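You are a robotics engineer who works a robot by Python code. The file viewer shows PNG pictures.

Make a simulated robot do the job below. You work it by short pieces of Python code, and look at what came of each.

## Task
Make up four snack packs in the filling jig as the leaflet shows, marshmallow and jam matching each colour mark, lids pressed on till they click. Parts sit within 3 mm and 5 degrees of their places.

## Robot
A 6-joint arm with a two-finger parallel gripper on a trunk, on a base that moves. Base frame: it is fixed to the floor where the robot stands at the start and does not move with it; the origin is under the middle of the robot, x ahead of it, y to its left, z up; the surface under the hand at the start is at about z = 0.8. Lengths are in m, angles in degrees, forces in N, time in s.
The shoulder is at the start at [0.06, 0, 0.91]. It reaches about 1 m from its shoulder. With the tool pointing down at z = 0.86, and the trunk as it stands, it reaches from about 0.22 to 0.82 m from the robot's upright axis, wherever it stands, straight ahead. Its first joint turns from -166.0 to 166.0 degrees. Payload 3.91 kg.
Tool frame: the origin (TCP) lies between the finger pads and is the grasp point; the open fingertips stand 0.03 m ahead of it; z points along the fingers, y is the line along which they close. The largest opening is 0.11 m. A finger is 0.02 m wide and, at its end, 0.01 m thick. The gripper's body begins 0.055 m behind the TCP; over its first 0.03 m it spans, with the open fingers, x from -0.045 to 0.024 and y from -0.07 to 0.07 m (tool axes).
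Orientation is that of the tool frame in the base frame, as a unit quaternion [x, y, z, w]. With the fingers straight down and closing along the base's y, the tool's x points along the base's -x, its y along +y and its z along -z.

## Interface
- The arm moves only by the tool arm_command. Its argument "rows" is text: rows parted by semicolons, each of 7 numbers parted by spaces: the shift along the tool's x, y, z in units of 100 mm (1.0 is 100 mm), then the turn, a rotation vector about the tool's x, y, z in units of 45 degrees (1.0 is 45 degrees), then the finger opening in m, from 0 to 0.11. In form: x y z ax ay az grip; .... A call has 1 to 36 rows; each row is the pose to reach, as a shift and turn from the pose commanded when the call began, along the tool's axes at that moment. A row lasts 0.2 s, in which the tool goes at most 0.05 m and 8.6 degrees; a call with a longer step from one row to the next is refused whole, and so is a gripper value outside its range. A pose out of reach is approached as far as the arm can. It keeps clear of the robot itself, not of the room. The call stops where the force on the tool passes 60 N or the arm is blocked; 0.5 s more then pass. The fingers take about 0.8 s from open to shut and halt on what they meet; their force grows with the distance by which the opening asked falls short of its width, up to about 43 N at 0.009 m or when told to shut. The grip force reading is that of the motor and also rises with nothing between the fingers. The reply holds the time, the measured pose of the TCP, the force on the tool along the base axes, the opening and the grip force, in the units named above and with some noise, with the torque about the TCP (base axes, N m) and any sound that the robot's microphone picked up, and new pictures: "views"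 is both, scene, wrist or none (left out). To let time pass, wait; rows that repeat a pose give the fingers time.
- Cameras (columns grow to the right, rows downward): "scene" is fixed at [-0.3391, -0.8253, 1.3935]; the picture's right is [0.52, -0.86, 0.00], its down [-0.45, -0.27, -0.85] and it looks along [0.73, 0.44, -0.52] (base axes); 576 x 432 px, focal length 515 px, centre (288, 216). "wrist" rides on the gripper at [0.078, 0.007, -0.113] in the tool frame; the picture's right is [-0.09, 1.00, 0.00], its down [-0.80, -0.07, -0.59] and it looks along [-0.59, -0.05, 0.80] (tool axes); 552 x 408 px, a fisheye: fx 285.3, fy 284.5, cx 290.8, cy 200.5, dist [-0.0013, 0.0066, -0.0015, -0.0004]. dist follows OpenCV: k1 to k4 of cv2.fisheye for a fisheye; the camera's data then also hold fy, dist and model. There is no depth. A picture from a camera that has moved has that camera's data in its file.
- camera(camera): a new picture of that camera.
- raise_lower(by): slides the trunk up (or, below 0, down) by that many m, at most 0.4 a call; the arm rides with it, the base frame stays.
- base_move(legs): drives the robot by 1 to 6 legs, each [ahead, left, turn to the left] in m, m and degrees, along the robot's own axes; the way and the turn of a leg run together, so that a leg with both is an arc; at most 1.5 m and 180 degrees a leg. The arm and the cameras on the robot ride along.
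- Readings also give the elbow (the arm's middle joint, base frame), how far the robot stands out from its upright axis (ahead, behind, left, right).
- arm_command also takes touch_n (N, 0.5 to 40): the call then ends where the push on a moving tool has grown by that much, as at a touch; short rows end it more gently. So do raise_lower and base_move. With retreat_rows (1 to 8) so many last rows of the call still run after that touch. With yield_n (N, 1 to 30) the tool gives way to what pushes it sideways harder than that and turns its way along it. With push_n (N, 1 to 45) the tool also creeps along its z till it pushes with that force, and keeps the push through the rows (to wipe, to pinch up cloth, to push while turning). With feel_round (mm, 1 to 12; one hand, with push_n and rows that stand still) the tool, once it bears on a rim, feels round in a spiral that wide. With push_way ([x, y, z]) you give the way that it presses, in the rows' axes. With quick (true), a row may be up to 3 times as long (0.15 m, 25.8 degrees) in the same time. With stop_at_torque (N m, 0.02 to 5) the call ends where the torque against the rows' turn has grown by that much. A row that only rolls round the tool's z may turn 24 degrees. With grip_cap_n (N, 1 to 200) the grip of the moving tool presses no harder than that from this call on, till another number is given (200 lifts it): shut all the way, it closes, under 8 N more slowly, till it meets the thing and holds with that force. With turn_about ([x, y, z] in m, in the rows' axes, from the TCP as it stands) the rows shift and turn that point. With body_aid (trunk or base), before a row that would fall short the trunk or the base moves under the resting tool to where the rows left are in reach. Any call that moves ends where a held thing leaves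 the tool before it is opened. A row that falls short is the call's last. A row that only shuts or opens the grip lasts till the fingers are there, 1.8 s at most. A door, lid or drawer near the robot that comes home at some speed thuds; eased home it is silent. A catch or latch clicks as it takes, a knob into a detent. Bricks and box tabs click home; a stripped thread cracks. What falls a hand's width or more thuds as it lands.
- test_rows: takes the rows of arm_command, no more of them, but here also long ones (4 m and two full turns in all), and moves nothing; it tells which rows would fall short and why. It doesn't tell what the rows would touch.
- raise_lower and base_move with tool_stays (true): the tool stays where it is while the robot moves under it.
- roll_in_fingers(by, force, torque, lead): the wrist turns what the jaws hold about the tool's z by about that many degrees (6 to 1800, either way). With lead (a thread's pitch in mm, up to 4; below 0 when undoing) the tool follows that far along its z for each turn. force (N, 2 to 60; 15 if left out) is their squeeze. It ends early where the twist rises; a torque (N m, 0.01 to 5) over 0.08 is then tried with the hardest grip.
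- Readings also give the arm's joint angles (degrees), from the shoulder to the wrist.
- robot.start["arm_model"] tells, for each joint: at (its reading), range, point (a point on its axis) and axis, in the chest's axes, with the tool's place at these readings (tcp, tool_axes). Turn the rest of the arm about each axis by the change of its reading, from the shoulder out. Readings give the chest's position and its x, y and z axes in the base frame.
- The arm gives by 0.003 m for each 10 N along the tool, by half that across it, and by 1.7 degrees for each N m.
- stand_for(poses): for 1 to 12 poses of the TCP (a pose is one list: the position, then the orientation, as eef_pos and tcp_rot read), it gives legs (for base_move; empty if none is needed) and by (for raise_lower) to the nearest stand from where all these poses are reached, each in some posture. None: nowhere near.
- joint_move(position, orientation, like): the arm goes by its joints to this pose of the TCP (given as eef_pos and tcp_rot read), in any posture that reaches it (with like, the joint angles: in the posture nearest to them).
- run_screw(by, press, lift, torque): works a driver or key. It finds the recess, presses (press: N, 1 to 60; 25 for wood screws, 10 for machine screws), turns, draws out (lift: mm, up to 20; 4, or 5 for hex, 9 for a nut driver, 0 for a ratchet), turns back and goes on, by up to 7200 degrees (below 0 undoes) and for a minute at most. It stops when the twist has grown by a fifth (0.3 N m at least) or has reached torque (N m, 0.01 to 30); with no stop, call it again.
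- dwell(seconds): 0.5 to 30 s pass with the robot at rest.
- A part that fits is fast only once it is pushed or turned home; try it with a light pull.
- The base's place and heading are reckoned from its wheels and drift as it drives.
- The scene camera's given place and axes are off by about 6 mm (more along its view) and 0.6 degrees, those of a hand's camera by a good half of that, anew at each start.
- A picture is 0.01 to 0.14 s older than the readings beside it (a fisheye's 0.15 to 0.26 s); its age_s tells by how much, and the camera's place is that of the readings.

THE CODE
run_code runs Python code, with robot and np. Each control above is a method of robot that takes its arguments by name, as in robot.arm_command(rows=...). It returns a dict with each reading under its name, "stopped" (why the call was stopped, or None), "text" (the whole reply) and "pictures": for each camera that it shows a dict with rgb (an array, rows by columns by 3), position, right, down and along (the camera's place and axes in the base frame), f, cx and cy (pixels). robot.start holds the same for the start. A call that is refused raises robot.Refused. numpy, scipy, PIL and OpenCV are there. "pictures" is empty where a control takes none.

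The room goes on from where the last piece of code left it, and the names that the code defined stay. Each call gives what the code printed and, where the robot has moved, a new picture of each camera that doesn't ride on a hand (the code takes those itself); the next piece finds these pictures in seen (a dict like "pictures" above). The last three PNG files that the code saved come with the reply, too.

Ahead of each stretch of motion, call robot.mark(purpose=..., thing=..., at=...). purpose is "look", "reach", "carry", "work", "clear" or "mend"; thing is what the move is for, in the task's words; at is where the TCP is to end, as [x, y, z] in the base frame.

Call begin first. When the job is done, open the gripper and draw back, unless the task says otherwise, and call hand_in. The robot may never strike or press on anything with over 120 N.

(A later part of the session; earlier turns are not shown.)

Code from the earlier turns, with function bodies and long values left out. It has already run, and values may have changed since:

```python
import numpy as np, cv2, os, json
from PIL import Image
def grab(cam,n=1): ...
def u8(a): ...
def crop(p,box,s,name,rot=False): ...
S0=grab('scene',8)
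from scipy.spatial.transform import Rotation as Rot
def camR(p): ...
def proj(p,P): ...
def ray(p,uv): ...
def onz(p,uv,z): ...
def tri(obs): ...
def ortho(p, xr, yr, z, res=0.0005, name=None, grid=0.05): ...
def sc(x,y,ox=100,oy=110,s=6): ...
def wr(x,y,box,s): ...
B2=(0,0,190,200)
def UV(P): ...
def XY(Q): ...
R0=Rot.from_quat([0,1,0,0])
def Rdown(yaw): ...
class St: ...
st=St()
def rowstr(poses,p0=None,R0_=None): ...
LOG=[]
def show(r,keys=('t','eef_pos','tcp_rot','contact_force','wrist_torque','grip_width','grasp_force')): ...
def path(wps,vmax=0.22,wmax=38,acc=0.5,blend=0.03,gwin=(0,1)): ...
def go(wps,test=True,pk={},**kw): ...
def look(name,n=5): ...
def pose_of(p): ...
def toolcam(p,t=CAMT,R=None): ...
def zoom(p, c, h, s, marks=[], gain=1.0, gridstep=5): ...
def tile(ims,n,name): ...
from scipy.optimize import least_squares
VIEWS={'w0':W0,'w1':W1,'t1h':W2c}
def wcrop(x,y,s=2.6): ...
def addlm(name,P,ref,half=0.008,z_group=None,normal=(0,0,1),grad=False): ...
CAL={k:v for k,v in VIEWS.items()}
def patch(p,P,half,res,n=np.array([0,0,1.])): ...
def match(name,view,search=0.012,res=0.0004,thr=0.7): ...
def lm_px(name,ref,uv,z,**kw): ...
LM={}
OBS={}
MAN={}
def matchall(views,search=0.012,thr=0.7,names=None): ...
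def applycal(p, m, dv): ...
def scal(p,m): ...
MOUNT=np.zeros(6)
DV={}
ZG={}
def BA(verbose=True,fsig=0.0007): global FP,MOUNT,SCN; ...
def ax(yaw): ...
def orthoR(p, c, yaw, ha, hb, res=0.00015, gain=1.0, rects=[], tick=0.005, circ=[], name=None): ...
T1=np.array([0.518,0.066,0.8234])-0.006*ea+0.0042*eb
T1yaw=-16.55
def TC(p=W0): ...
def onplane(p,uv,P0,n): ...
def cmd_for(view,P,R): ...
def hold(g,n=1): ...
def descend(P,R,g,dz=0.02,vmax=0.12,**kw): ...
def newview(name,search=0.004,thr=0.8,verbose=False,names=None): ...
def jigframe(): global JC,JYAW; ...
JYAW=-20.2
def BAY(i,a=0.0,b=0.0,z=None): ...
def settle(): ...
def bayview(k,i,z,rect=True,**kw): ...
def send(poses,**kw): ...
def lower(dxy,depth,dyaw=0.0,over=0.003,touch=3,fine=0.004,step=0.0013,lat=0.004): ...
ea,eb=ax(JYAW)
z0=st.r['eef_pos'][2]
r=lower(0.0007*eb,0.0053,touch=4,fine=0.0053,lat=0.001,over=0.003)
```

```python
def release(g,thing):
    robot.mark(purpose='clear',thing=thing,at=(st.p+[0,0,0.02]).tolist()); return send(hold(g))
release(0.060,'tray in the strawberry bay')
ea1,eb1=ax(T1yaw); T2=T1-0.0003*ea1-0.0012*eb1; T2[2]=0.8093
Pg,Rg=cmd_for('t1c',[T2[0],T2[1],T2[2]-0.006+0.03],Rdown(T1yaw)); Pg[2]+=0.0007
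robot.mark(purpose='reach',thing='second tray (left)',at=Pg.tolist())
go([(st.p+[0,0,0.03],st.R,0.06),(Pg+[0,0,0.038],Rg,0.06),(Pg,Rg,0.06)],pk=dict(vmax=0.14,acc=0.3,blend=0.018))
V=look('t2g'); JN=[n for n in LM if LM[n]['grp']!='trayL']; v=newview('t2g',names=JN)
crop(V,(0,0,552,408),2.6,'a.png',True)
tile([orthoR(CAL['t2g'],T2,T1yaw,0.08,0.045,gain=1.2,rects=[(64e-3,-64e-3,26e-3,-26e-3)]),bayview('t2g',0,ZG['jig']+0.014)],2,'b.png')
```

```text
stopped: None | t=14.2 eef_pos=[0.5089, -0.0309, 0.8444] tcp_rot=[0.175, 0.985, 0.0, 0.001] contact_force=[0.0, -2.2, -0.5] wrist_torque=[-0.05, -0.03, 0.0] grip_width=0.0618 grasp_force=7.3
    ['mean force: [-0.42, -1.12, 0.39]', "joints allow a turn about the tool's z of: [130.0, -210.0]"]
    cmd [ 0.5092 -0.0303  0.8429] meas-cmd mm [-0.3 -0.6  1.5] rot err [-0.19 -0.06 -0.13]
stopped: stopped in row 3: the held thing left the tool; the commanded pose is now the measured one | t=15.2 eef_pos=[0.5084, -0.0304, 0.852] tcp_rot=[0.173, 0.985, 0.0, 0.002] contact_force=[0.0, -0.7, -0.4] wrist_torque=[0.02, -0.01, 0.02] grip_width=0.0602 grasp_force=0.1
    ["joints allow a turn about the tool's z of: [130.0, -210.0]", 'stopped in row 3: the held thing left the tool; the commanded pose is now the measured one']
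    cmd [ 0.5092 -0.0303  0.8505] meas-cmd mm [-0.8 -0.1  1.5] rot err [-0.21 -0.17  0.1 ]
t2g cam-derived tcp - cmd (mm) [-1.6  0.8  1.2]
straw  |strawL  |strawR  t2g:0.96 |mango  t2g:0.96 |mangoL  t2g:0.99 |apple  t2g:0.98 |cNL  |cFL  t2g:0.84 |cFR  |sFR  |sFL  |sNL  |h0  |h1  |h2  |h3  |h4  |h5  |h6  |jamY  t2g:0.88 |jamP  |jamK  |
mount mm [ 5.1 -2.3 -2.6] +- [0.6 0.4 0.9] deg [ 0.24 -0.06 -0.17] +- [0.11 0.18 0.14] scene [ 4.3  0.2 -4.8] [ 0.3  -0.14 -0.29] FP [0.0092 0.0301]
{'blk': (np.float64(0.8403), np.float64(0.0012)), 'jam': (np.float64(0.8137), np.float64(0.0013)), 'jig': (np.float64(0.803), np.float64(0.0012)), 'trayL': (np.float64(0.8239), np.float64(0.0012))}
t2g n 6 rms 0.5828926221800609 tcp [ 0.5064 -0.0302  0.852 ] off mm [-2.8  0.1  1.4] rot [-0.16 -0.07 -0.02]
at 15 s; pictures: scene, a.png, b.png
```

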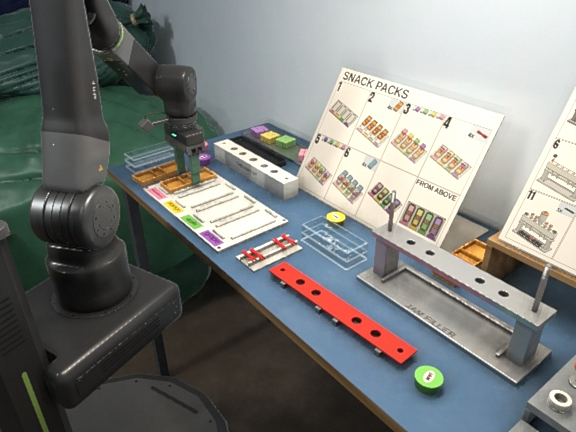

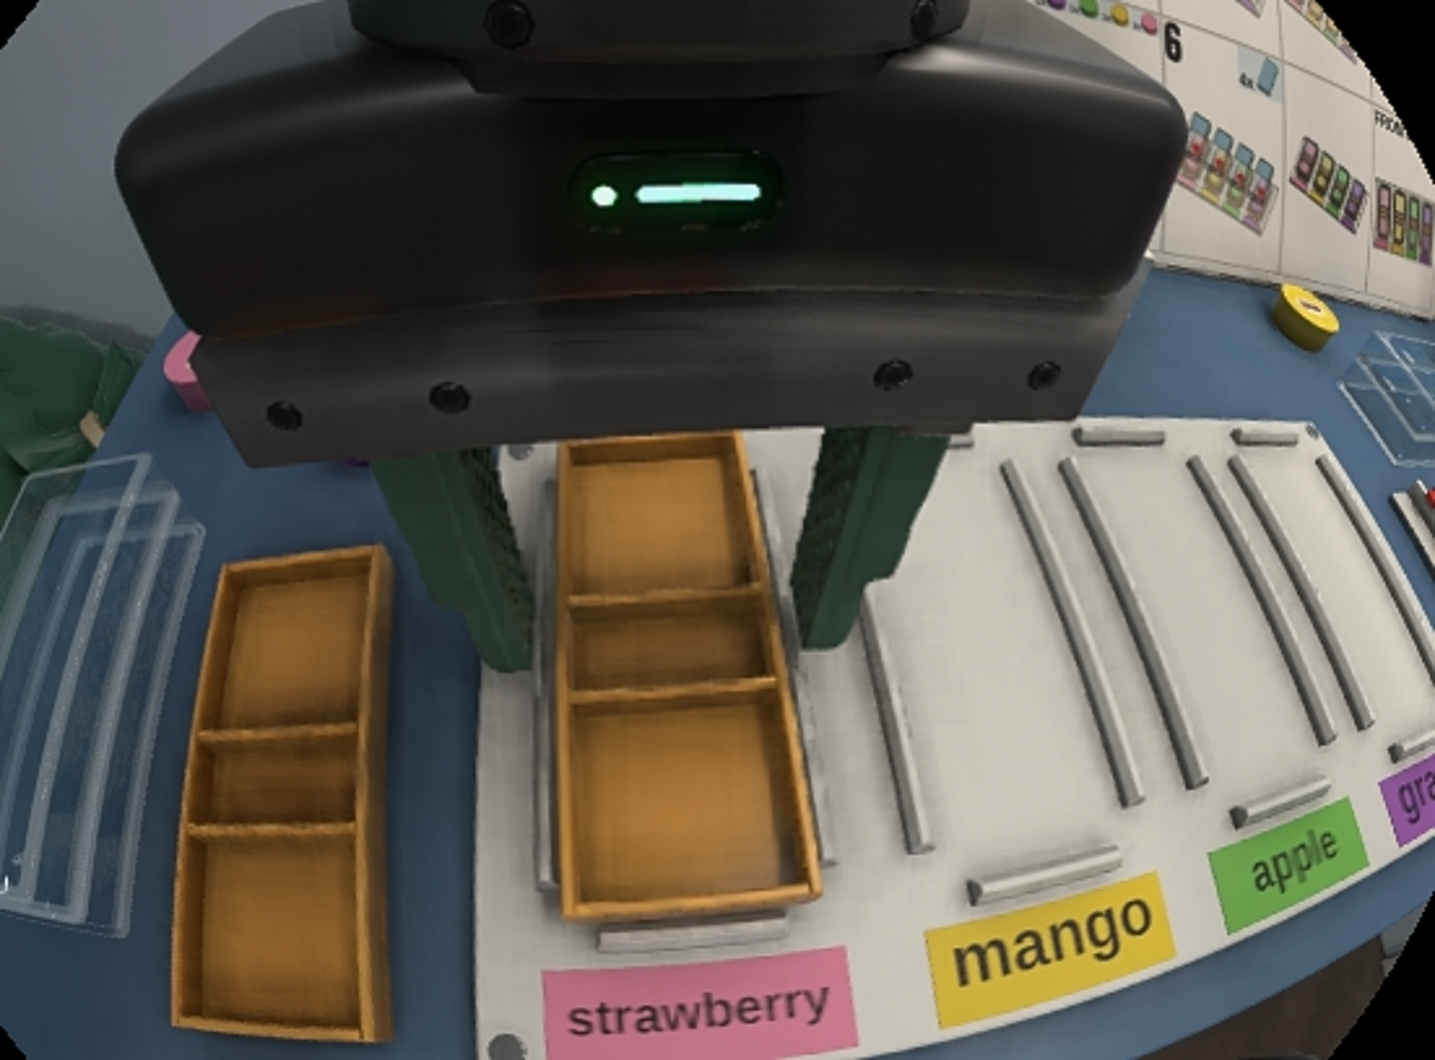

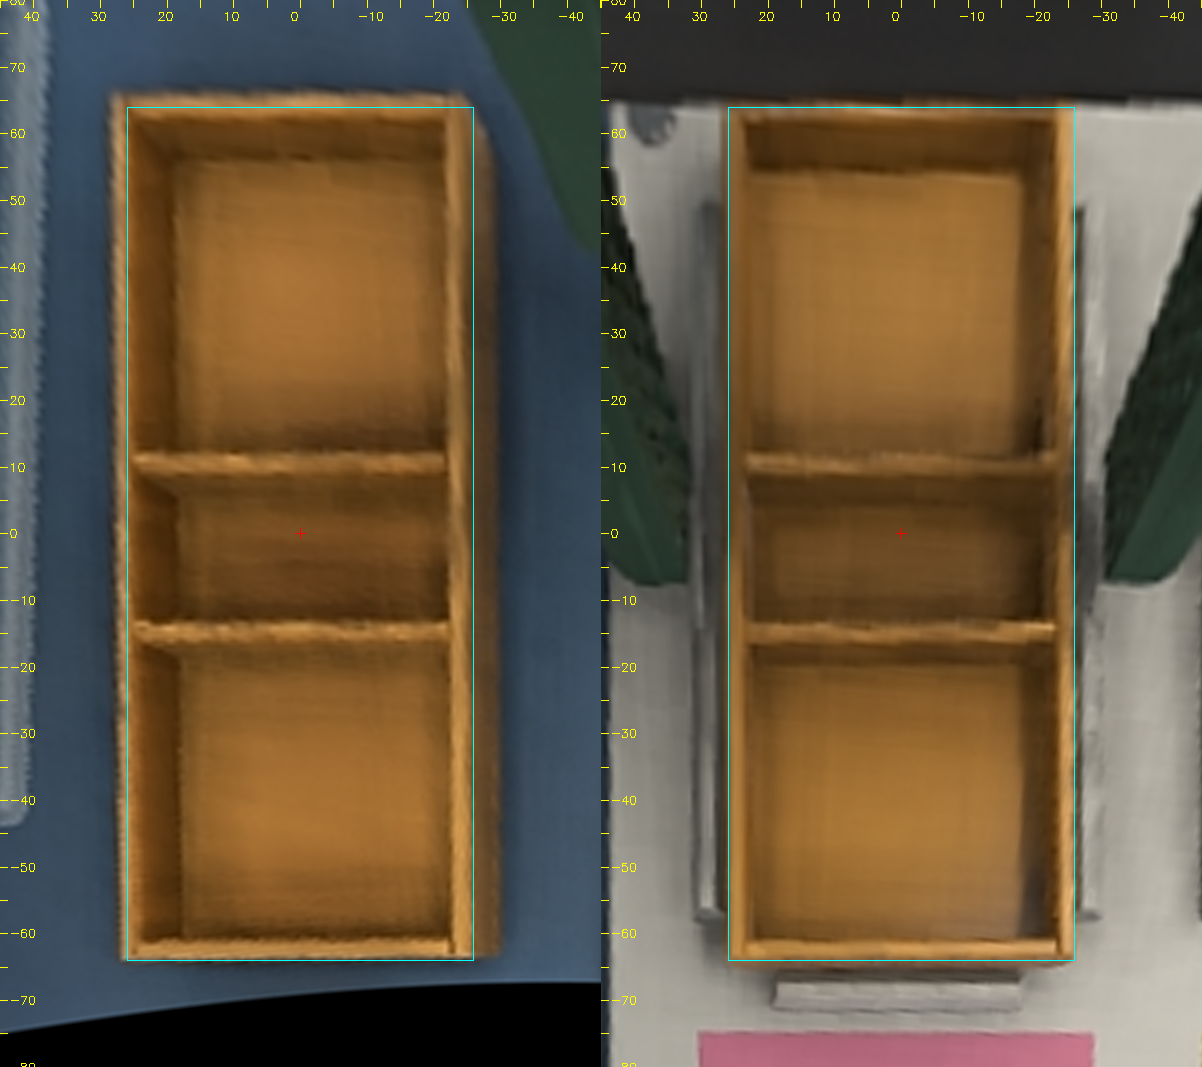

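```python
def prune(th=0.75):
    for it in range(4):
        bad=[]
        for (n,v),uv in OBS.items():
            if v==LM[n]['ref'] or v=='scene' or sum(1 for k in OBS if k[0]==n)<3: continue
            e=np.linalg.norm(proj(CAL[v],LM[n]['P'])-uv)
            if e>th: bad.append((e,n,v))
        if not bad: break
        bad.sort(reverse=True); seen_=set()
        for e,n,v in bad:
            if n in seen_ or v in seen_: continue
            seen_|={n,v}; OBS.pop((n,v)); MAN[(n,v)]=1; print('drop',n,v,round(e,1),end='; ')
        BA(False)
OBS.pop(('cFL','t2g')); MAN[('cFL','t2g')]=1
BA(False); prune()
VIEWS['t2a']=VIEWS.pop('t2g'); CAL['t2a']=CAL.pop('t2g'); DV['t2a']=DV.pop('t2g')
for k in list(OBS):
    if k[1]=='t2g': OBS[(k[0],'t2a')]=OBS.pop(k)
for k in list(MAN):
    if k[1]=='t2g': MAN[(k[0],'t2a')]=MAN.pop(k)
for k in VIEWS:
    v=CAL[k]
    if 'cmd_p' in v: print(k,np.round((v['tcp']-v['cmd_p'])*1e3,1),np.round((v['tcp']-v['eef'])*1e3,1))
tile([orthoR(CAL[k],[T1[0],T1[1],0.8098],T1yaw,0.075,0.04,gain=1.2,rects=[(64e-3,-64e-3,26e-3,-26e-3)]) for k in ('t1p','t1e','t2a')],3,'a.png')
```

```text
mount mm [ 4.7 -2.1 -2.8] +- [0.6 0.4 0.9] deg [ 0.33  0.1  -0.14] +- [0.11 0.18 0.14] scene [ 5.1  0.7 -3.2] [ 0.3  -0.03 -0.32] FP [0.0092 0.0301]
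{'blk': (np.float64(0.8403), np.float64(0.0012)), 'jam': (np.float64(0.8138), np.float64(0.0013)), 'jig': (np.float64(0.8036), np.float64(0.0012)), 'trayL': (np.float64(0.8238), np.float64(0.0013))}
t1h [-1.2  0.9  0.6] [-1.4 -0.4 -1.4]
t1g [-0.8  0.9  0.8] [ 0.3 -0.5  1. ]
t1c [-1.3  0.5  2. ] [ 0.1 -0.3  2.1]
t1p [-2.1 -0.3  1.3] [-0.6 -0.9 -0.4]
t1d [-2.5 -0.6  1.4] [-1.6 -0.9 -0.4]
t1e [-2.3 -1.   0.1] [-1.6 -0.7 -1.7]
t2a [-2.9  0.2  1.1] [-2.1  0.3 -0.4]
at 15 s; pictures: a.png
```

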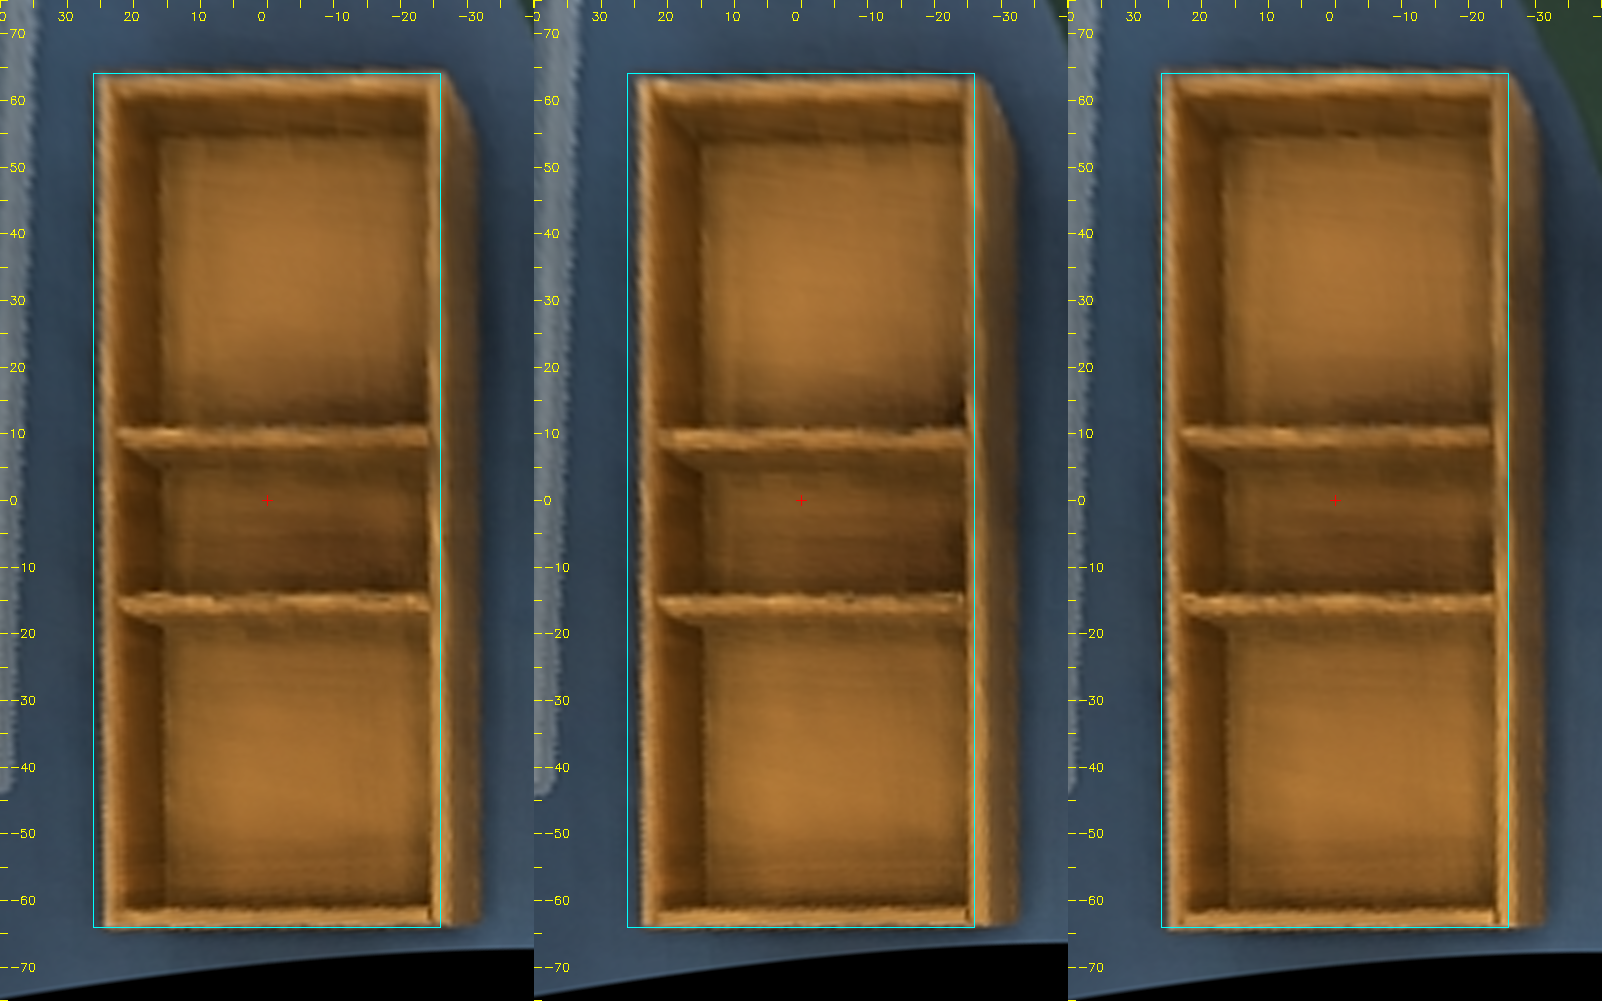

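```python
T2=T1-0.0008*eb1; T2[2]=0.8098
OFF=np.array([-0.0017,0.001,0.0012])
Pg=np.array([T2[0],T2[1],T2[2]-0.006+0.03])-OFF; Rg=Rdown(T1yaw+0.1)
robot.mark(purpose='reach',thing='second tray (left)',at=Pg.tolist())
go([(st.p+[0,0,0.016],st.R,0.06),(Pg+[0,0,0.034],Rg,0.06),(Pg,Rg,0.06)],pk=dict(vmax=0.14,acc=0.3,blend=0.016))
V=look('t2g'); v=newview('t2g',names=JN,thr=0.88)
im=orthoR(CAL['t2g'],T2,T1yaw,0.08,0.045,gain=1.2,rects=[(64e-3,-64e-3,26e-3,-26e-3)],name='b.png')
```

```text
stopped: None | t=17.2 eef_pos=[0.5159, 0.0712, 0.8329] tcp_rot=[0.146, 0.989, -0.003, 0.001] contact_force=[0.4, 0.8, 0.1] wrist_torque=[-0.02, 0.0, 0.0] grip_width=0.0602 grasp_force=0.1
    ["joints allow a turn about the tool's z of: [120.0, -220.0]"]
    cmd [0.515  0.07   0.8326] meas-cmd mm [0.9 1.2 0.3] rot err [-0.36 -0.06 -0.35]
t2g cam-derived tcp - cmd (mm) [-1.4  2.5  0.9]
straw  t2g:0.98 |strawL  t2g:0.99 |strawR  t2g:0.98 |mango  t2g:0.99 |mangoL  t2g:0.99 |apple  |cNL  t2g:0.99 |cFL  |cFR  |sFR  |sFL  |sNL  t2g:0.91 |h0  |h1  |h2  |h3  |h4  |h5  |h6  t2g:0.97 |jamY  |jamP  |jamK  |
mount mm [ 4.7 -2.1 -2.8] +- [0.6 0.4 0.9] deg [ 0.34  0.1  -0.15] +- [0.11 0.18 0.14] scene [ 5.1  0.7 -3.2] [ 0.3  -0.03 -0.32] FP [0.0092 0.0301]
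{'blk': (np.float64(0.8403), np.float64(0.0012)), 'jam': (np.float64(0.8138), np.float64(0.0013)), 'jig': (np.float64(0.8035), np.float64(0.0012)), 'trayL': (np.float64(0.8237), np.float64(0.0012))}
t2g n 8 rms 0.07158936658510821 tcp [0.5136 0.0709 0.834 ] off mm [-1.3  0.9  1.4] rot [-0.54 -0.14 -0.37]
at 17 s; pictures: scene, b.png
```

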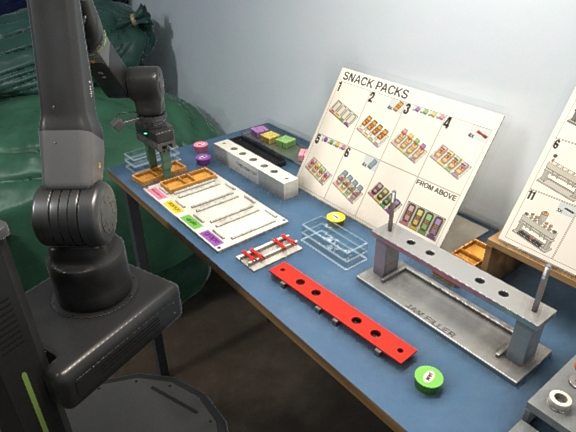

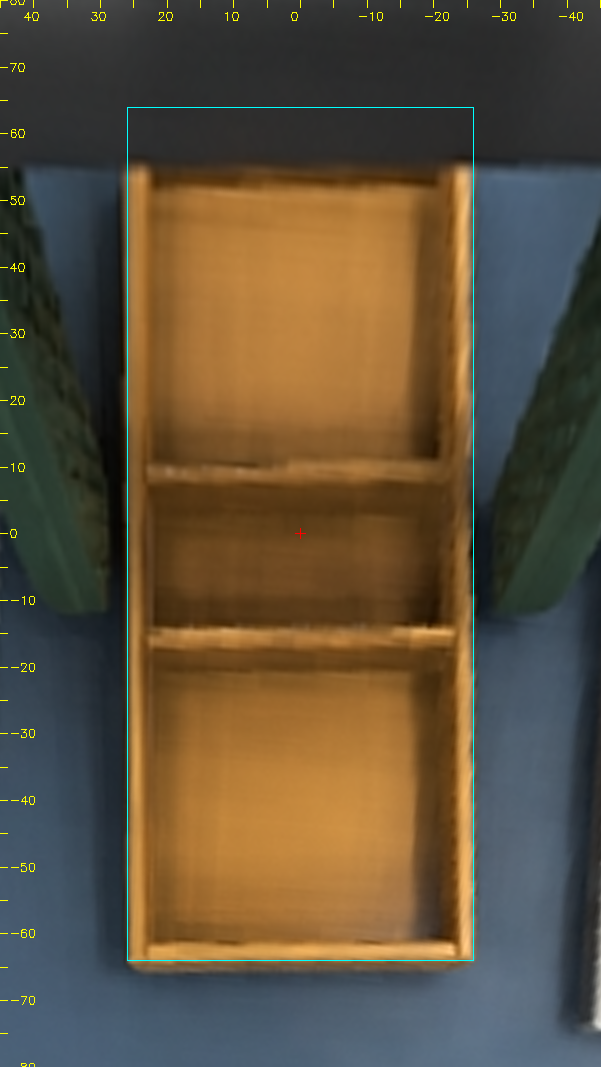

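```python
def resync(view,wp=1.0,wr=0.7):
    v=CAL[view]; d=(v['tcp']-v['cmd_p'])*wp; E=Rot.from_rotvec((Rot.from_matrix(v['Rt'])*v['cmd_R'].inv()).as_rotvec()*wr)
    st.p=st.p+d; st.R=E*st.R; st.off=st.off-d
resync('t2g')
robot.mark(purpose='reach',thing='second tray (left)',at=st.p.tolist())
r=send(hold(0.040),grip_cap_n=20)
Pg=BAY(1,z=0.852)+[0.001,0.0012,0]; Rg=Rdown(JYAW)
robot.mark(purpose='carry',thing='tray to the mango bay',at=(Pg-[0,0,0.011]).tolist())
go([(st.p+[0,0,0.042],st.R,0.04),(Pg+[0,0,0.022],Rg,0.04),(Pg,Rg,0.04)],pk=dict(vmax=0.18,acc=0.35,blend=0.02))
settle()
V=look('t2p'); v=newview('t2p',names=JN,thr=0.88)
crop(V,(0,0,552,408),2.6,'a.png',True)
tile([bayview('t2p',1,ZG['jig']),bayview('t2p',1,v['tcp'][2]-0.03+0.0058)],2,'b.png')
```

```text
stopped: None | t=18.5 eef_pos=[0.5155, 0.071, 0.8331] tcp_rot=[0.145, 0.989, -0.004, 0.0] contact_force=[-0.1, 0.5, 1.1] wrist_torque=[-0.05, -0.07, 0.01] grip_width=0.0514 grasp_force=20.9
    ['mean force: [-0.04, -0.01, 0.24]', "joints allow a turn about the tool's z of: [120.0, -220.0]"]
    cmd [0.5136 0.0709 0.834 ] meas-cmd mm [ 1.9  0.1 -0.9] rot err [-0.08  0.16  0.03]
stopped: None | t=20.8 eef_pos=[0.4803, -0.107, 0.851] tcp_rot=[0.172, 0.985, 0.001, 0.0] contact_force=[-0.6, -0.7, -0.5] wrist_torque=[0.01, 0.03, -0.01] grip_width=0.0514 grasp_force=20.1
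    ["joints allow a turn about the tool's z of: [140.0, -190.0]"]
    cmd [ 0.4795 -0.1071  0.852 ] meas-cmd mm [ 0.8  0.1 -1. ] rot err [ 0.11 -0.02  0.39]
stopped: None | t=21.3 eef_pos=[0.4804, -0.1069, 0.8513] tcp_rot=[0.173, 0.985, 0.001, 0.0] contact_force=[0.3, -0.5, 0.6] wrist_torque=[-0.02, -0.01, 0.03] grip_width=0.0514 grasp_force=20.6
    ['mean force: [-0.39, -0.36, -0.14]']
t2p cam-derived tcp - cmd (mm) [ 1.  -2.4 -1.2]
straw  |strawL  |strawR  |mango  |mangoL  |apple  t2p:0.96 |cNL  t2p:0.94 |cFL  |cFR  |sFR  |sFL  |sNL  |h0  |h1  |h2  |h3  |h4  |h5  |h6  |jamY  t2p:0.93 |jamP  t2p:0.98 |jamK  t2p:0.98 |
mount mm [ 4.6 -2.1 -2.8] +- [0.5 0.4 0.9] deg [ 0.35  0.13 -0.22] +- [0.09 0.17 0.13] scene [ 5.2 -0.2 -2.7] [ 0.27 -0.04 -0.28] FP [0.0092 0.0301]
{'blk': (np.float64(0.8402), np.float64(0.0011)), 'jam': (np.float64(0.8139), np.float64(0.0012)), 'jig': (np.float64(0.8034), np.float64(0.0011)), 'trayL': (np.float64(0.8235), np.float64(0.0012))}
t2p n 5 rms 0.06104019555343697 tcp [ 0.4796 -0.1083  0.8505] off mm [ 0.1 -1.3 -1.5] rot [-0.01  0.18  0.42]
at 21 s; pictures: scene, a.png, b.png
```

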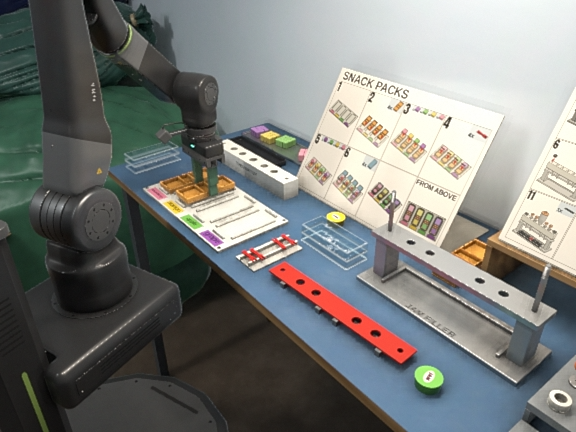

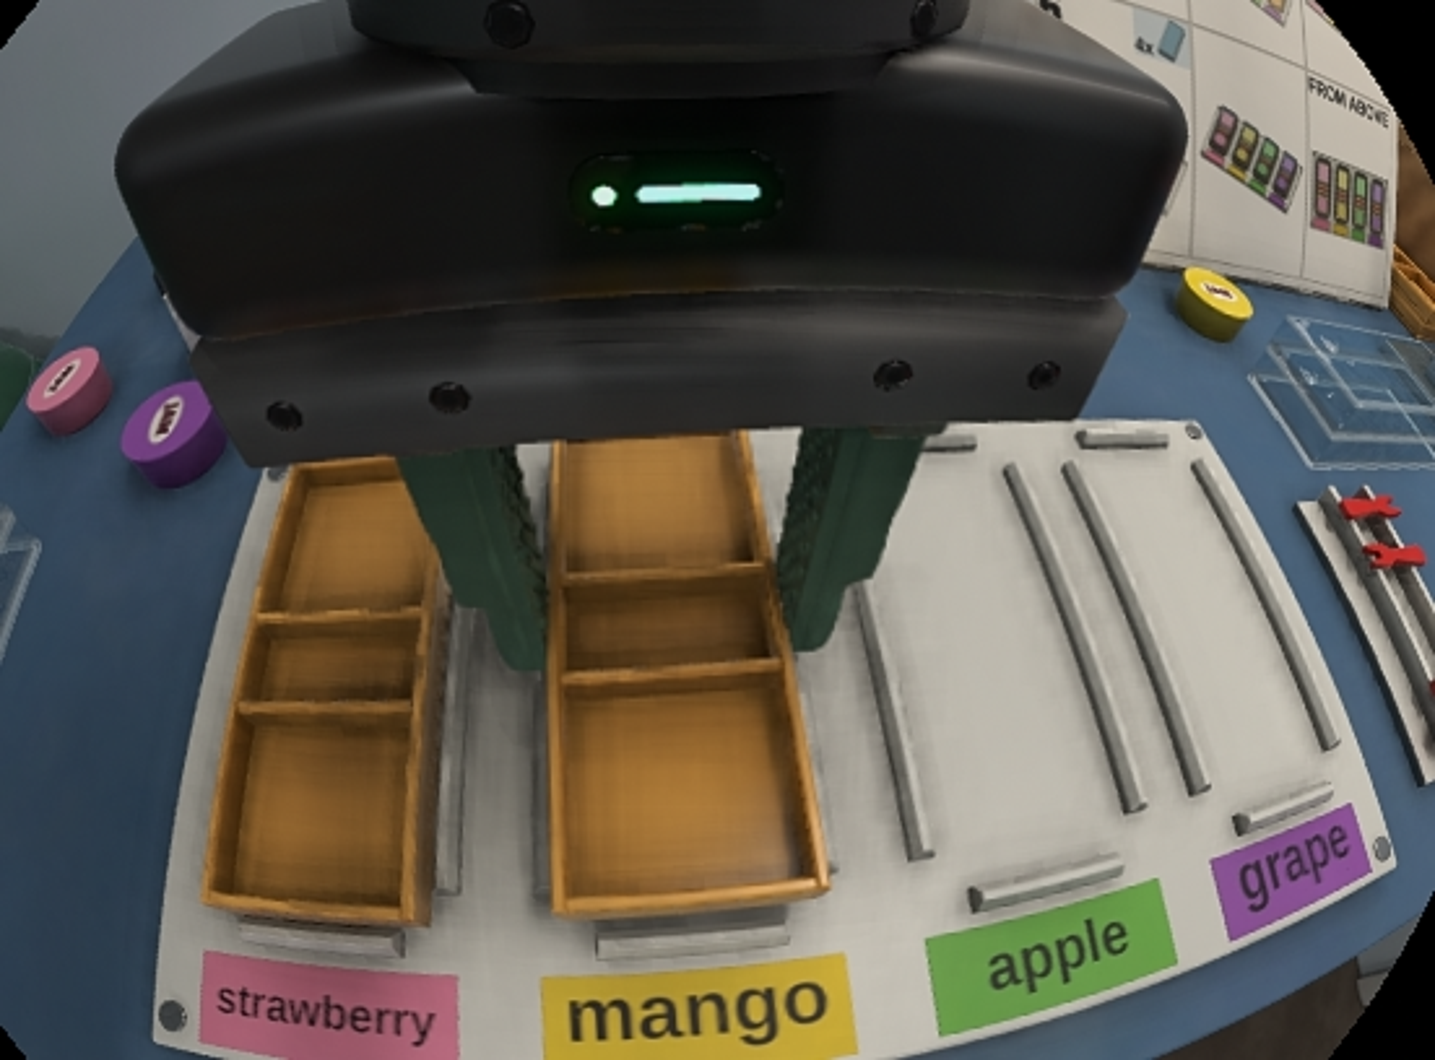

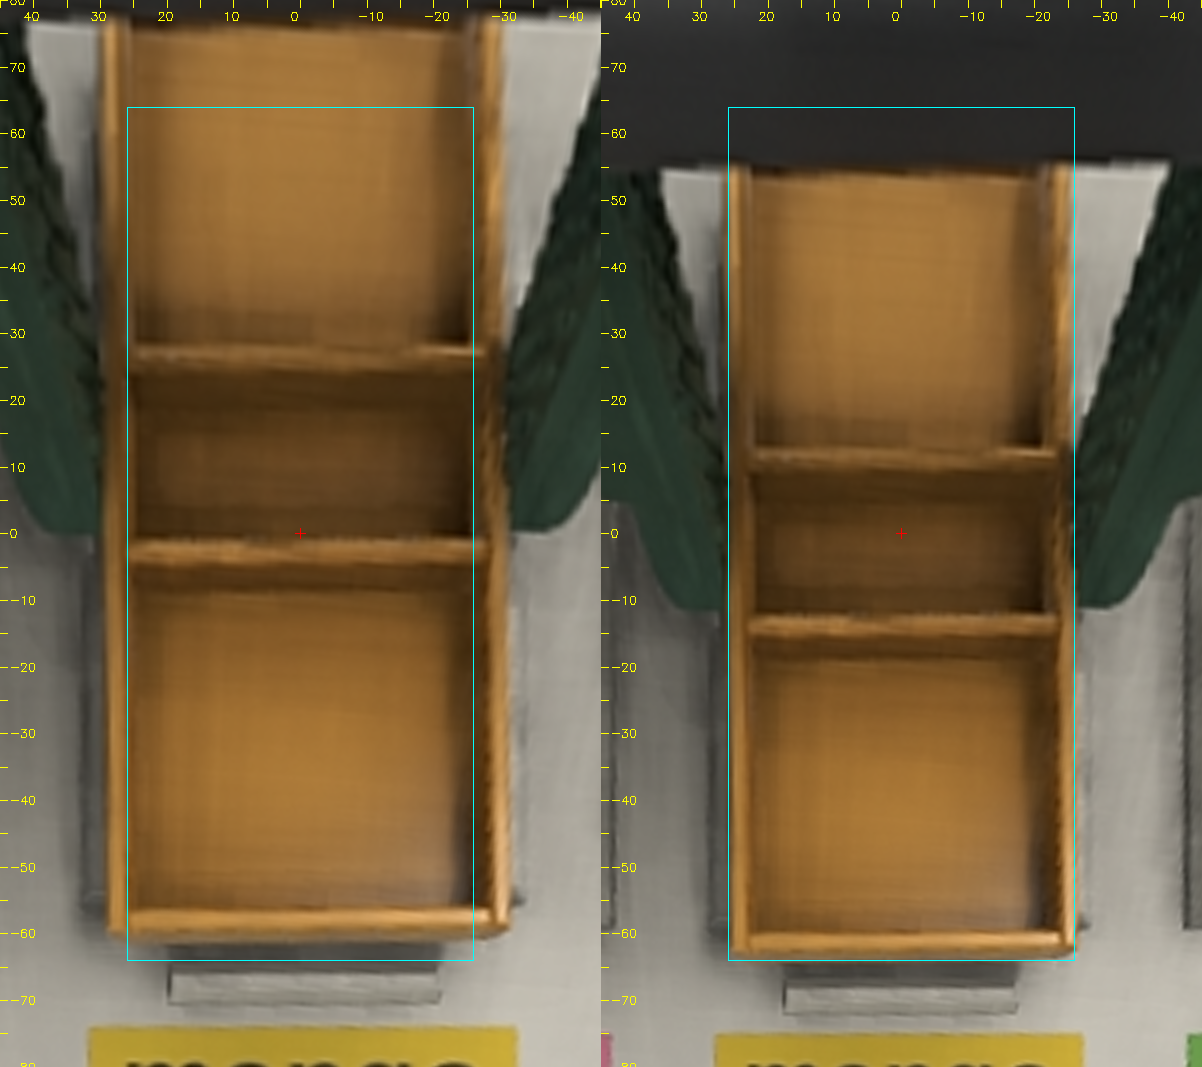

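```python
ea,eb=ax(JYAW)
z0=st.r['eef_pos'][2]
r=lower(-0.0013*ea-0.0004*eb,0.009,dyaw=-0.4,touch=4,fine=0.004,lat=0.002); print('sank',z0-r['eef_pos'][2])
# more marks on the jig: the corners of the four labels and the near right corner
for i in range(4):
    for sb,nb in ((1,'l'),(-1,'r')):
        for a,na in ((-0.0743,'t'),(-0.097,'b')):
            ref='t1c' if i<2 else 't2p'
            addlm('L%d%s%s'%(i,nb,na),BAY(i,a,sb*0.0321),ref,half=0.0045,z_group='jig')
addlm('cNR',BAY(3,-0.1,-0.046),'t2p',half=0.004,z_group='jig')
lm_px('grape','t2p',wcrop(1293,868),ZG['jig'],half=0.012,z_group='jig')
lm_px('sNR','t2p',wcrop(1382,850),ZG['jig'],half=0.006,grad=True)
NEW=[n for n in LM if n[0]=='L' or n in('cNR','grape','sNR')]
V=look('t2e'); CAL['t2e']=applycal(V,MOUNT,np.zeros(6))
matchall([k for k in VIEWS],0.003,0.9,NEW); matchall(['scene'],0.004,0.85,['grape'])
JN=[n for n in LM if LM[n]['grp']!='trayL']
v=newview('t2e',names=JN,thr=0.88); prune()
tile([bayview('t2e',1,ZG['jig']),bayview('t2e',1,ZG['jig']+0.014)],2,'b.png')
```

```text
stopped: stopped in row 6: the force on the tool changed by as much as was asked; the commanded pose now lies on the row's line, as far along as the tool got | t=23.0 eef_pos=[0.4802, -0.107, 0.8441] tcp_rot=[0.176, 0.984, 0.001, -0.001] contact_force=[-1.0, -0.2, 0.4] wrist_torque=[-0.01, 0.0, -0.01] grip_width=0.0514 grasp_force=21.0
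    ["joints allow a turn about the tool's z of: [140.0, -190.0]", "stopped in row 6: the force on the tool changed by as much as was asked; the commanded pose now lies on the row's line, as far along as the tool got"]
    cmd [ 0.4781 -0.107   0.8451] meas-cmd mm [ 2.1 -0.  -1. ] rot err [0.13 0.09 0.32]
sank 0.007199999999999984
t2e cam-derived tcp - cmd (mm) [ 0.8 -0.5 -1.3]
L0lt  w0:0.98 t1h:0.99 t1g:1.00 t1p:0.98 t1d:0.98 t1e:0.98 t2a:0.98 t2g:0.98 t2p:0.97 t2e:0.97 |L0lb  w0:0.97 t1h:0.99 t1g:0.99 t2g:0.99 |L0rt  w0:0.98 t1h:0.99 t1g:1.00 t1p:0.98 t1d:0.99 t1e:0.99 t2a:0.99 t2g:0.99 t2p:0.97 t2e:0.97 |L0rb  w0:0.98 t1h:0.99 t1g:0.99 t2g:0.99 |L1lt  w0:0.99 t1h:1.00 t1g:1.00 t1p:0.99 t1d:1.00 t1e:0.99 t2a:1.00 t2g:1.00 t2p:0.98 t2e:0.98 |L1lb  w0:0.99 t1h:0.99 t1g:0.99 t1p:0.98 t1d:0.99 t1e:0.98 t2a:0.99 t2g:0.99 |L1rt  w0:1.00 t1h:1.00 t1g:1.00 t1p:1.00 t1d:0.99 t1e:0.99 t2a:1.00 t2g:1.00 t2p:0.99 t2e:0.99 |L1rb  t1h:0.99 t1g:0.99 t1p:0.98 t1d:0.98 t1e:0.99 t2a:0.98 t2g:0.99 |L2lt  w0:0.99 t1h:0.99 t1g:0.99 t1c:0.99 t1p:1.00 t1d:1.00 t1e:1.00 t2a:1.00 t2g:0.99 t2e:1.00 |L2lb  t1h:0.97 t1g:0.98 t1c:0.98 t1p:0.97 t1d:0.98 t1e:0.98 t2a:0.98 t2e:0.99 |L2rt  t1h:0.99 t1p:1.00 t1d:1.00 t1e:1.00 t2a:1.00 t2e:1.00 |L2rb  t1h:0.98 t1p:0.99 t1d:0.99 t1e:0.99 t2a:0.99 t2e:0.99 |L3lt  t1h:0.97 t1p:0.99 t1d:0.99 t1e:0.99 t2a:0.99 t2e:1.00 |L3lb  t1p:0.99 t1d:0.99 t1e:0.99 t2a:0.99 t2e:0.99 |L3rt  t2e:1.00 |L3rb  t2e:0.99 |cNR  t2e:0.99 |grape  t2e:0.99 |sNR  |
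grape  scene:0.87 |
straw  |strawL  |strawR  |mango  |mangoL  |apple  t2e:0.95 |cNL  |cFL  |cFR  |sFR  |sFL  |sNL  |h0  |h1  |h2  |h3  |h4  |h5  |h6  |jamY  t2e:0.91 |jamP  t2e:0.98 |jamK  t2e:0.98 |L0lt  t2e:0.97 |L0lb  |L0rt  t2e:0.97 |L0rb  |L1lt  t2e:0.98 |L1lb  |L1rt  t2e:0.99 |L1rb  |L2lt  t2e:1.00 |L2lb  t2e:0.99 |L2rt  t2e:1.00 |L2rb  t2e:0.99 |L3lt  t2e:1.00 |L3lb  t2e:0.99 |L3rt  t2e:1.00 |L3rb  t2e:0.99 |cNR  t2e:0.99 |grape  t2e:0.99 |sNR  |
mount mm [ 4.4 -1.9 -2.9] +- [0.5 0.3 0.8] deg [ 0.43  0.21 -0.18] +- [0.07 0.15 0.13] scene [ 6.9  0.8 -3.1] [ 0.3  -0.01 -0.27] FP [0.0092 0.0301]
{'blk': (np.float64(0.8404), np.float64(0.0011)), 'jam': (np.float64(0.8144), np.float64(0.0011)), 'jig': (np.float64(0.8039), np.float64(0.001)), 'trayL': (np.float64(0.8239), np.float64(0.0011))}
t2e n 18 rms 0.05974809405237744 tcp [ 0.4788 -0.1082  0.8435] off mm [ 0.7 -1.2 -1.6] rot [-0.03  0.12  0.23]
drop tNL t1c 1.0; drop strawR t2a 0.9; mount mm [ 4.4 -1.8 -2.9] +- [0.5 0.3 0.8] deg [ 0.44  0.19 -0.18] +- [0.07 0.15 0.13] scene [ 6.8  0.8 -3.2] [ 0.31 -0.01 -0.27] FP [0.0092 0.0301]
{'blk': (np.float64(0.8405), np.float64(0.0011)), 'jam': (np.float64(0.8145), np.float64(0.0011)), 'jig': (np.float64(0.8039), np.float64(0.001)), 'trayL': (np.float64(0.824), np.float64(0.0011))}
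at 23 s; pictures: scene, b.png
```

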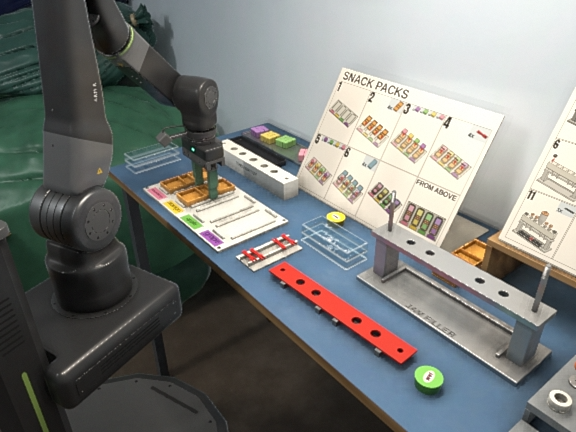

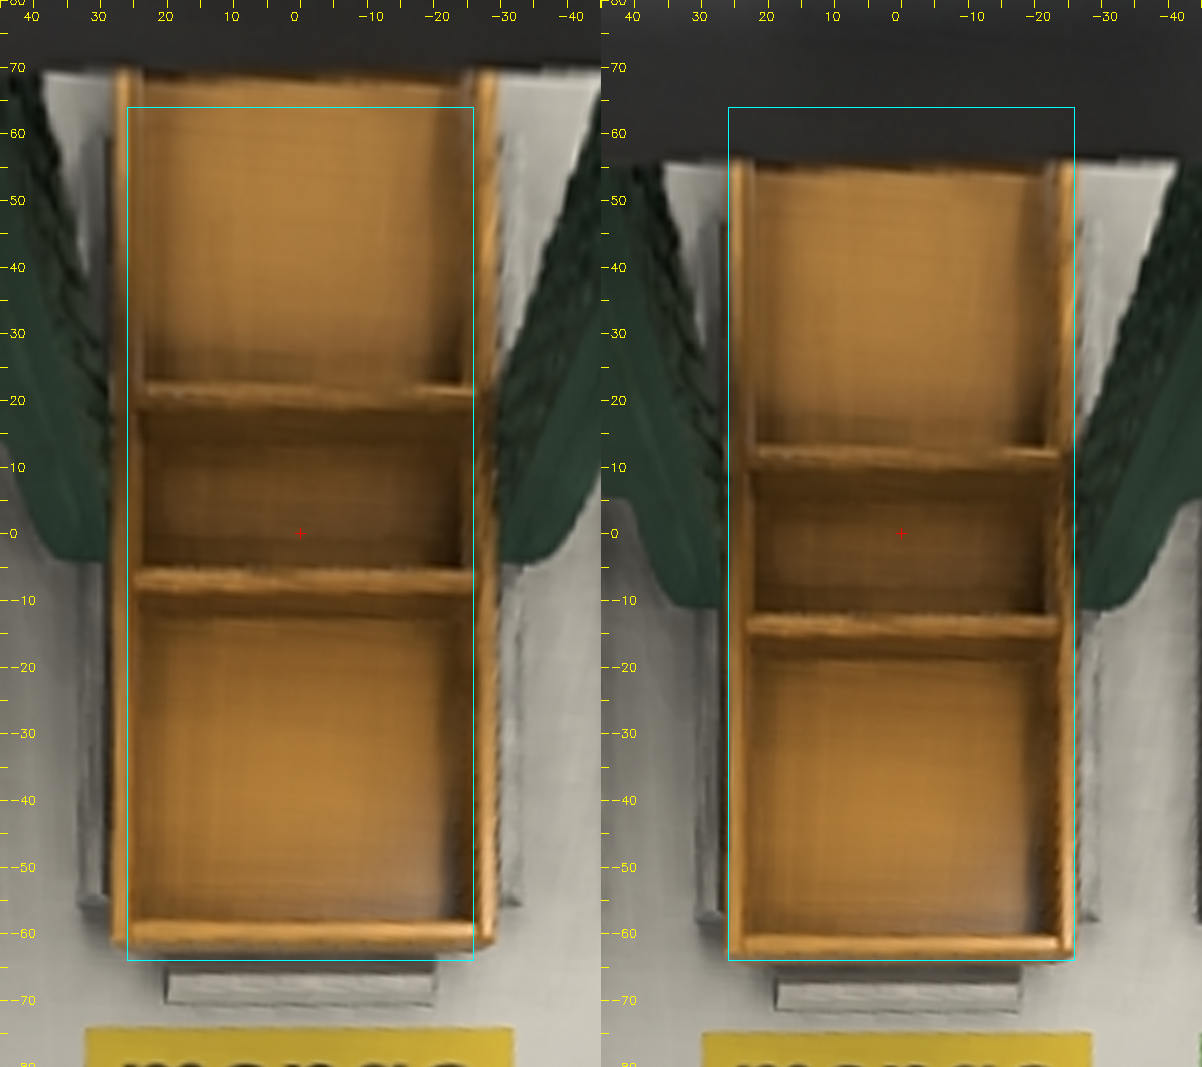

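```python
TH=np.radians(JYAW); Sc=CAL['scene']
def s3(x,y): return np.array([x/3-.5,y/3-.5])
def T(nm,obs):
    X,e=tri(obs); print(nm,'uv',UV(X),[q.tolist() for q in e]); return X
w1=CAL['w1']; w0=CAL['w0']; t2=CAL['t2p']
BL=T('leaf BL',[(w1,wcrop(651,718)),(Sc,sc(38,762,290,60))])
BR=T('leaf BR',[(w1,wcrop(1347,839)),(w0,wr(1112,367,B2,7)),(t2,wcrop(1386,307))])
BW=(0,100,200,380); BW0=(0,130,280,400)
A1=T('cross 3/6',[(w1,wr(506,930,BW,5)),(w0,wr(932,715,BW0,5)),(Sc,sc(541,603,290,60))])
A2=T('cross 4/7',[(w1,wr(823,1018,BW,5)),(w0,wr(1190,808,BW0,5)),(Sc,sc(770,700,290,60))])
A3=T('top 2/3',[(w1,wr(679,343,BW,5)),(w0,wr(1024,268,BW0,5)),(Sc,sc(686,256,290,60))])
A4=T('bot 6/7',[(w1,wcrop(1068,793)),(w0,wr(785,1135,BW0,5)),(Sc,sc(392,940,290,60))])
Pp=np.array([BR,A1,A2,A3,A4]); c0=Pp.mean(0); nL=np.linalg.svd(Pp-c0)[2][2]; nL*=np.sign(nL[2]); print('normal uv',UV(nL),(Pp-c0)@nL)
for nm,uv in [('TR',sc(1287,330,290,60)),('TL',sc(316,44,290,60)),('right edge low',sc(905,1120,290,60))]:
    print(nm,UV(onplane(Sc,uv,c0,nL)))
ZT=0.796
for nm,uv,z in [('fil base NL',sc(40,578,350,180),0.803),('fil base NR',sc(997,1222,350,180),0.803),('fil base FR',sc(1210,1028,350,180),0.803),('post L NL',sc(140,555,350,180),0.803),('post L NR',sc(195,582,350,180),0.803),('post R NL',sc(938,1070,350,180),0.803),('post R NR',sc(1025,1115,350,180),0.803),
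   ('trayR NL bot',sc(497,568,350,180),ZT),('trayR NR bot',sc(635,645,350,180),ZT),('trayR FL top',sc(750,355,350,180),0.824),('trayR div',sc(655,415,350,180),0.824),('riser leg',sc(905,590,350,180),ZT),('riser leg2',sc(1030,505,350,180),ZT),('leaf foot',sc(832,300,350,180),ZT)]:
    print(nm,UV(onz(Sc,uv,z)))
for z in (0.88,0.89,0.9,0.91):
    print(z,[UV(onz(Sc,sc(x,y,350,180),z))[:2] for x,y in [(130,305),(1122,880),(1243,787),(240,303),(1108,785)]])
for z in (0.87,0.89,0.91):
    print('riser',z,[UV(onz(Sc,sc(x,y,350,180),z))[:2] for x,y in [(828,350),(905,305),(890,350),(1356,610)]])
```

```text
leaf BL uv [ 0.6911 -0.0196  0.791 ] [[-1.3, 1.2], [-0.9, 0.3]]
leaf BR uv [ 0.6852 -0.4391  0.801 ] [[0.0, 0.0], [0.2, 0.3], [-0.3, -0.3]]
cross 3/6 uv [ 0.7529 -0.2288  0.9211] [[-0.9, 0.0], [0.7, -0.2], [-0.0, -0.1]]
cross 4/7 uv [ 0.7539 -0.33    0.9209] [[-0.4, 0.6], [0.1, -0.1], [-0.3, 0.3]]
top 2/3 uv [ 0.8148 -0.2264  1.0341] [[-0.2, -0.2], [0.1, 0.4], [-0.1, 0.2]]
bot 6/7 uv [ 0.6884 -0.2298  0.8062] [[0.1, -0.7], [0.3, 0.0], [0.3, -0.2]]
normal uv [-0.8734 -0.0007  0.4871] [ 0.0005 -0.0003 -0.0011  0.0007  0.0001]
TR [ 0.8323 -0.4399  1.0636]
TL [ 0.8315 -0.0223  1.0628]
right edge low [ 0.7031 -0.4398  0.8319]
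fil base NL [ 0.5417 -0.3782  0.803 ]
fil base NR [ 0.5409 -0.6977  0.803 ]
fil base FR [ 0.6402 -0.6982  0.803 ]
post L NL [ 0.574  -0.3896  0.803 ]
post L NR [ 0.5771 -0.4096  0.803 ]
post R NL [ 0.5736 -0.6624  0.803 ]
post R NR [ 0.5768 -0.684   0.803 ]
trayR NL bot [ 0.6626 -0.4586  0.796 ]
trayR NR bot [ 0.6641 -0.5085  0.796 ]
trayR FL top [ 0.7869 -0.4599  0.824 ]
trayR div [ 0.7336 -0.4608  0.824 ]
riser leg [ 0.7511 -0.5449  0.796 ]
riser leg2 [ 0.8216 -0.5458  0.796 ]
leaf foot [ 0.8799 -0.4365  0.796 ]
0.88 [array([ 0.5844, -0.3673]), array([ 0.5819, -0.6866]), array([ 0.6353, -0.6884]), array([ 0.6111, -0.3877]), array([ 0.6105, -0.6673])]
0.89 [array([ 0.5724, -0.3776]), array([ 0.57  , -0.6905]), array([ 0.6223, -0.6923]), array([ 0.5986, -0.3975]), array([ 0.598 , -0.6716])]
0.9 [array([ 0.5604, -0.3878]), array([ 0.558 , -0.6945]), array([ 0.6093, -0.6962]), array([ 0.5861, -0.4073]), array([ 0.5855, -0.676 ])]
0.91 [array([ 0.5485, -0.398 ]), array([ 0.5461, -0.6984]), array([ 0.5963, -0.7001]), array([ 0.5736, -0.4172]), array([ 0.573 , -0.6803])]
riser 0.87 [array([ 0.7414, -0.508 ]), array([ 0.7819, -0.5087]), array([ 0.7558, -0.5198]), array([ 0.7398, -0.6685])]
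riser 0.89 [array([ 0.7118, -0.5226]), array([ 0.7508, -0.5233]), array([ 0.7258, -0.534 ]), array([ 0.7103, -0.677 ])]
riser 0.91 [array([ 0.6823, -0.5372]), array([ 0.7197, -0.5379]), array([ 0.6957, -0.5481]), array([ 0.6808, -0.6855])]
at 23 s; pictures: none, as the robot has not moved
```

```python
AM=robot.start['arm_model']; CH=np.array([0.1003,-0.0706,0.9098])
def fk(q,ch=None):
    ch=CH if ch is None else ch
    Rm=np.eye(3); t=np.zeros(3); pts=[]
    for i in range(7):
        p=np.array(AM['point'][i]); a=np.array(AM['axis'][i]); pts.append(Rm@p+t)
        if np.linalg.norm(a)>0.5:
            Ri=Rot.from_rotvec(a/np.linalg.norm(a)*np.radians(q[i]-AM['at'][i])).as_matrix(); t=t+Rm@(p-Ri@p); Rm=Rm@Ri
    return Rm@np.array(AM['tcp'])+t+ch, Rm@np.array(AM['tool_axes']).T, np.array(pts)+ch, Rm
def ik(P,R,q0,ch=None):
    def f(x):
        q=np.r_[x[:2],0,x[2:]]; p,M,_,_=fk(q,ch); return np.r_[p-P,0.2*Rot.from_matrix(M@R.as_matrix().T).as_rotvec()]
    s=least_squares(f,np.r_[q0[:2],q0[3:]]); return np.r_[s.x[:2],0,s.x[2:]],np.abs(s.fun).max()
def boxpts(lo,hi,st_=0.006):
    g=[np.linspace(a,b,max(2,int(np.ceil((b-a)/st_))+1)) for a,b in zip(lo,hi)]; P=np.stack(np.meshgrid(*g,indexing='ij'),-1).reshape(-1,3)
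    return P[np.any((P==np.array(lo))|(P==np.array(hi)),1)]
def handboxes(g):
    B={'body':((-0.045,-0.07,-0.115),(0.027,0.07,-0.055)),'flange':((-0.045,-0.045,-0.25),(0.045,0.045,-0.115)),'cam':((0.05,-0.013,-0.15),(0.105,0.027,-0.098))}
    for s,n in((1,'f+'),(-1,'f-')):
        a,b=sorted((s*g/2,s*(g/2+0.01))); B[n]=((-0.01,a,0.004),(0.01,b,0.03))
        a,b=sorted((s*g/2,s*(g/2+0.015))); B[n+'u']=((-0.01,a,-0.055),(0.01,b,0.004))
    return B
def drawbox(im,p,lo,hi,tf,s,o,col=(255,0,0)):
    C=np.array([[x,y,z] for x in (lo[0],hi[0]) for y in (lo[1],hi[1]) for z in (lo[2],hi[2])])
    for i in range(8):
        for j in range(i):
            if bin(i^j).count('1')==1:
                L=tf(C[i]+(C[j]-C[i])*np.linspace(0,1,12)[:,None]); uv=(proj(p,L)-o+.5)*s-.5
                cv2.polylines(im,[np.round(uv).astype(np.int32)],False,col,1)
def big(p,box,s): return np.array(Image.fromarray(u8(p['rgb'])).crop(box).resize(((box[2]-box[0])*s,(box[3]-box[1])*s),Image.BICUBIC))
im=big(S0,(100,0,280,150),7); tf=lambda P:R0.apply(P)+CAL['w0']['tcp']
for n,(lo,hi) in handboxes(0.11).items(): drawbox(im,Sc,lo,hi,tf,7,np.array([100,0]))
_,_,pts,_=fk(AM['at'],np.array([0.0,-0.0015,0.9096]))
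for q in pts: cv2.circle(im,tuple(np.round((proj(Sc,q)-[100,0]+.5)*7).astype(int)),4,(0,255,0),-1)
Image.fromarray(im).save('a.png')
print('pin tops',[UV(onplane(Sc,sc(x,y,350,180),XY([0.598,0,0]),ax(JYAW)[0])) for x,y in [(263,63),(1190,505)]])
print('riser top',UV(onplane(Sc,sc(828,350,350,180),XY([0,-0.53,0]),ax(JYAW)[1])))
ENV={'plate':((0.570,-0.693,0.88),(0.624,-0.377,0.891)),'pinL':((0.594,-0.402,0.89),(0.602,-0.394,0.968)),'pinR':((0.594,-0.676,0.89),(0.602,-0.668,0.968)),
 'riser':((0.697,-0.95,0.796),(0.9,-0.53,0.90)),'fbase':((0.54,-0.698,0.796),(0.641,-0.378,0.804)),'postL':((0.574,-0.41,0.8),(0.615,-0.388,0.88))}
im=big(S0,(350,180,576,400),6)
for n,(lo,hi) in ENV.items(): drawbox(im,Sc,lo,hi,XY,6,np.array([350,180]))
drawbox(im,Sc,(0.660,-0.511,0.796),(0.788,-0.459,0.824),XY,6,np.array([350,180]),(0,255,255))
Image.fromarray(im).save('b.png')
```

```text
pin tops [array([ 0.598 , -0.3963,  0.971 ]), array([ 0.598 , -0.6701,  0.9721])]
riser top [ 0.6969 -0.53    0.9001]
at 23 s; pictures: a.png, b.png
```

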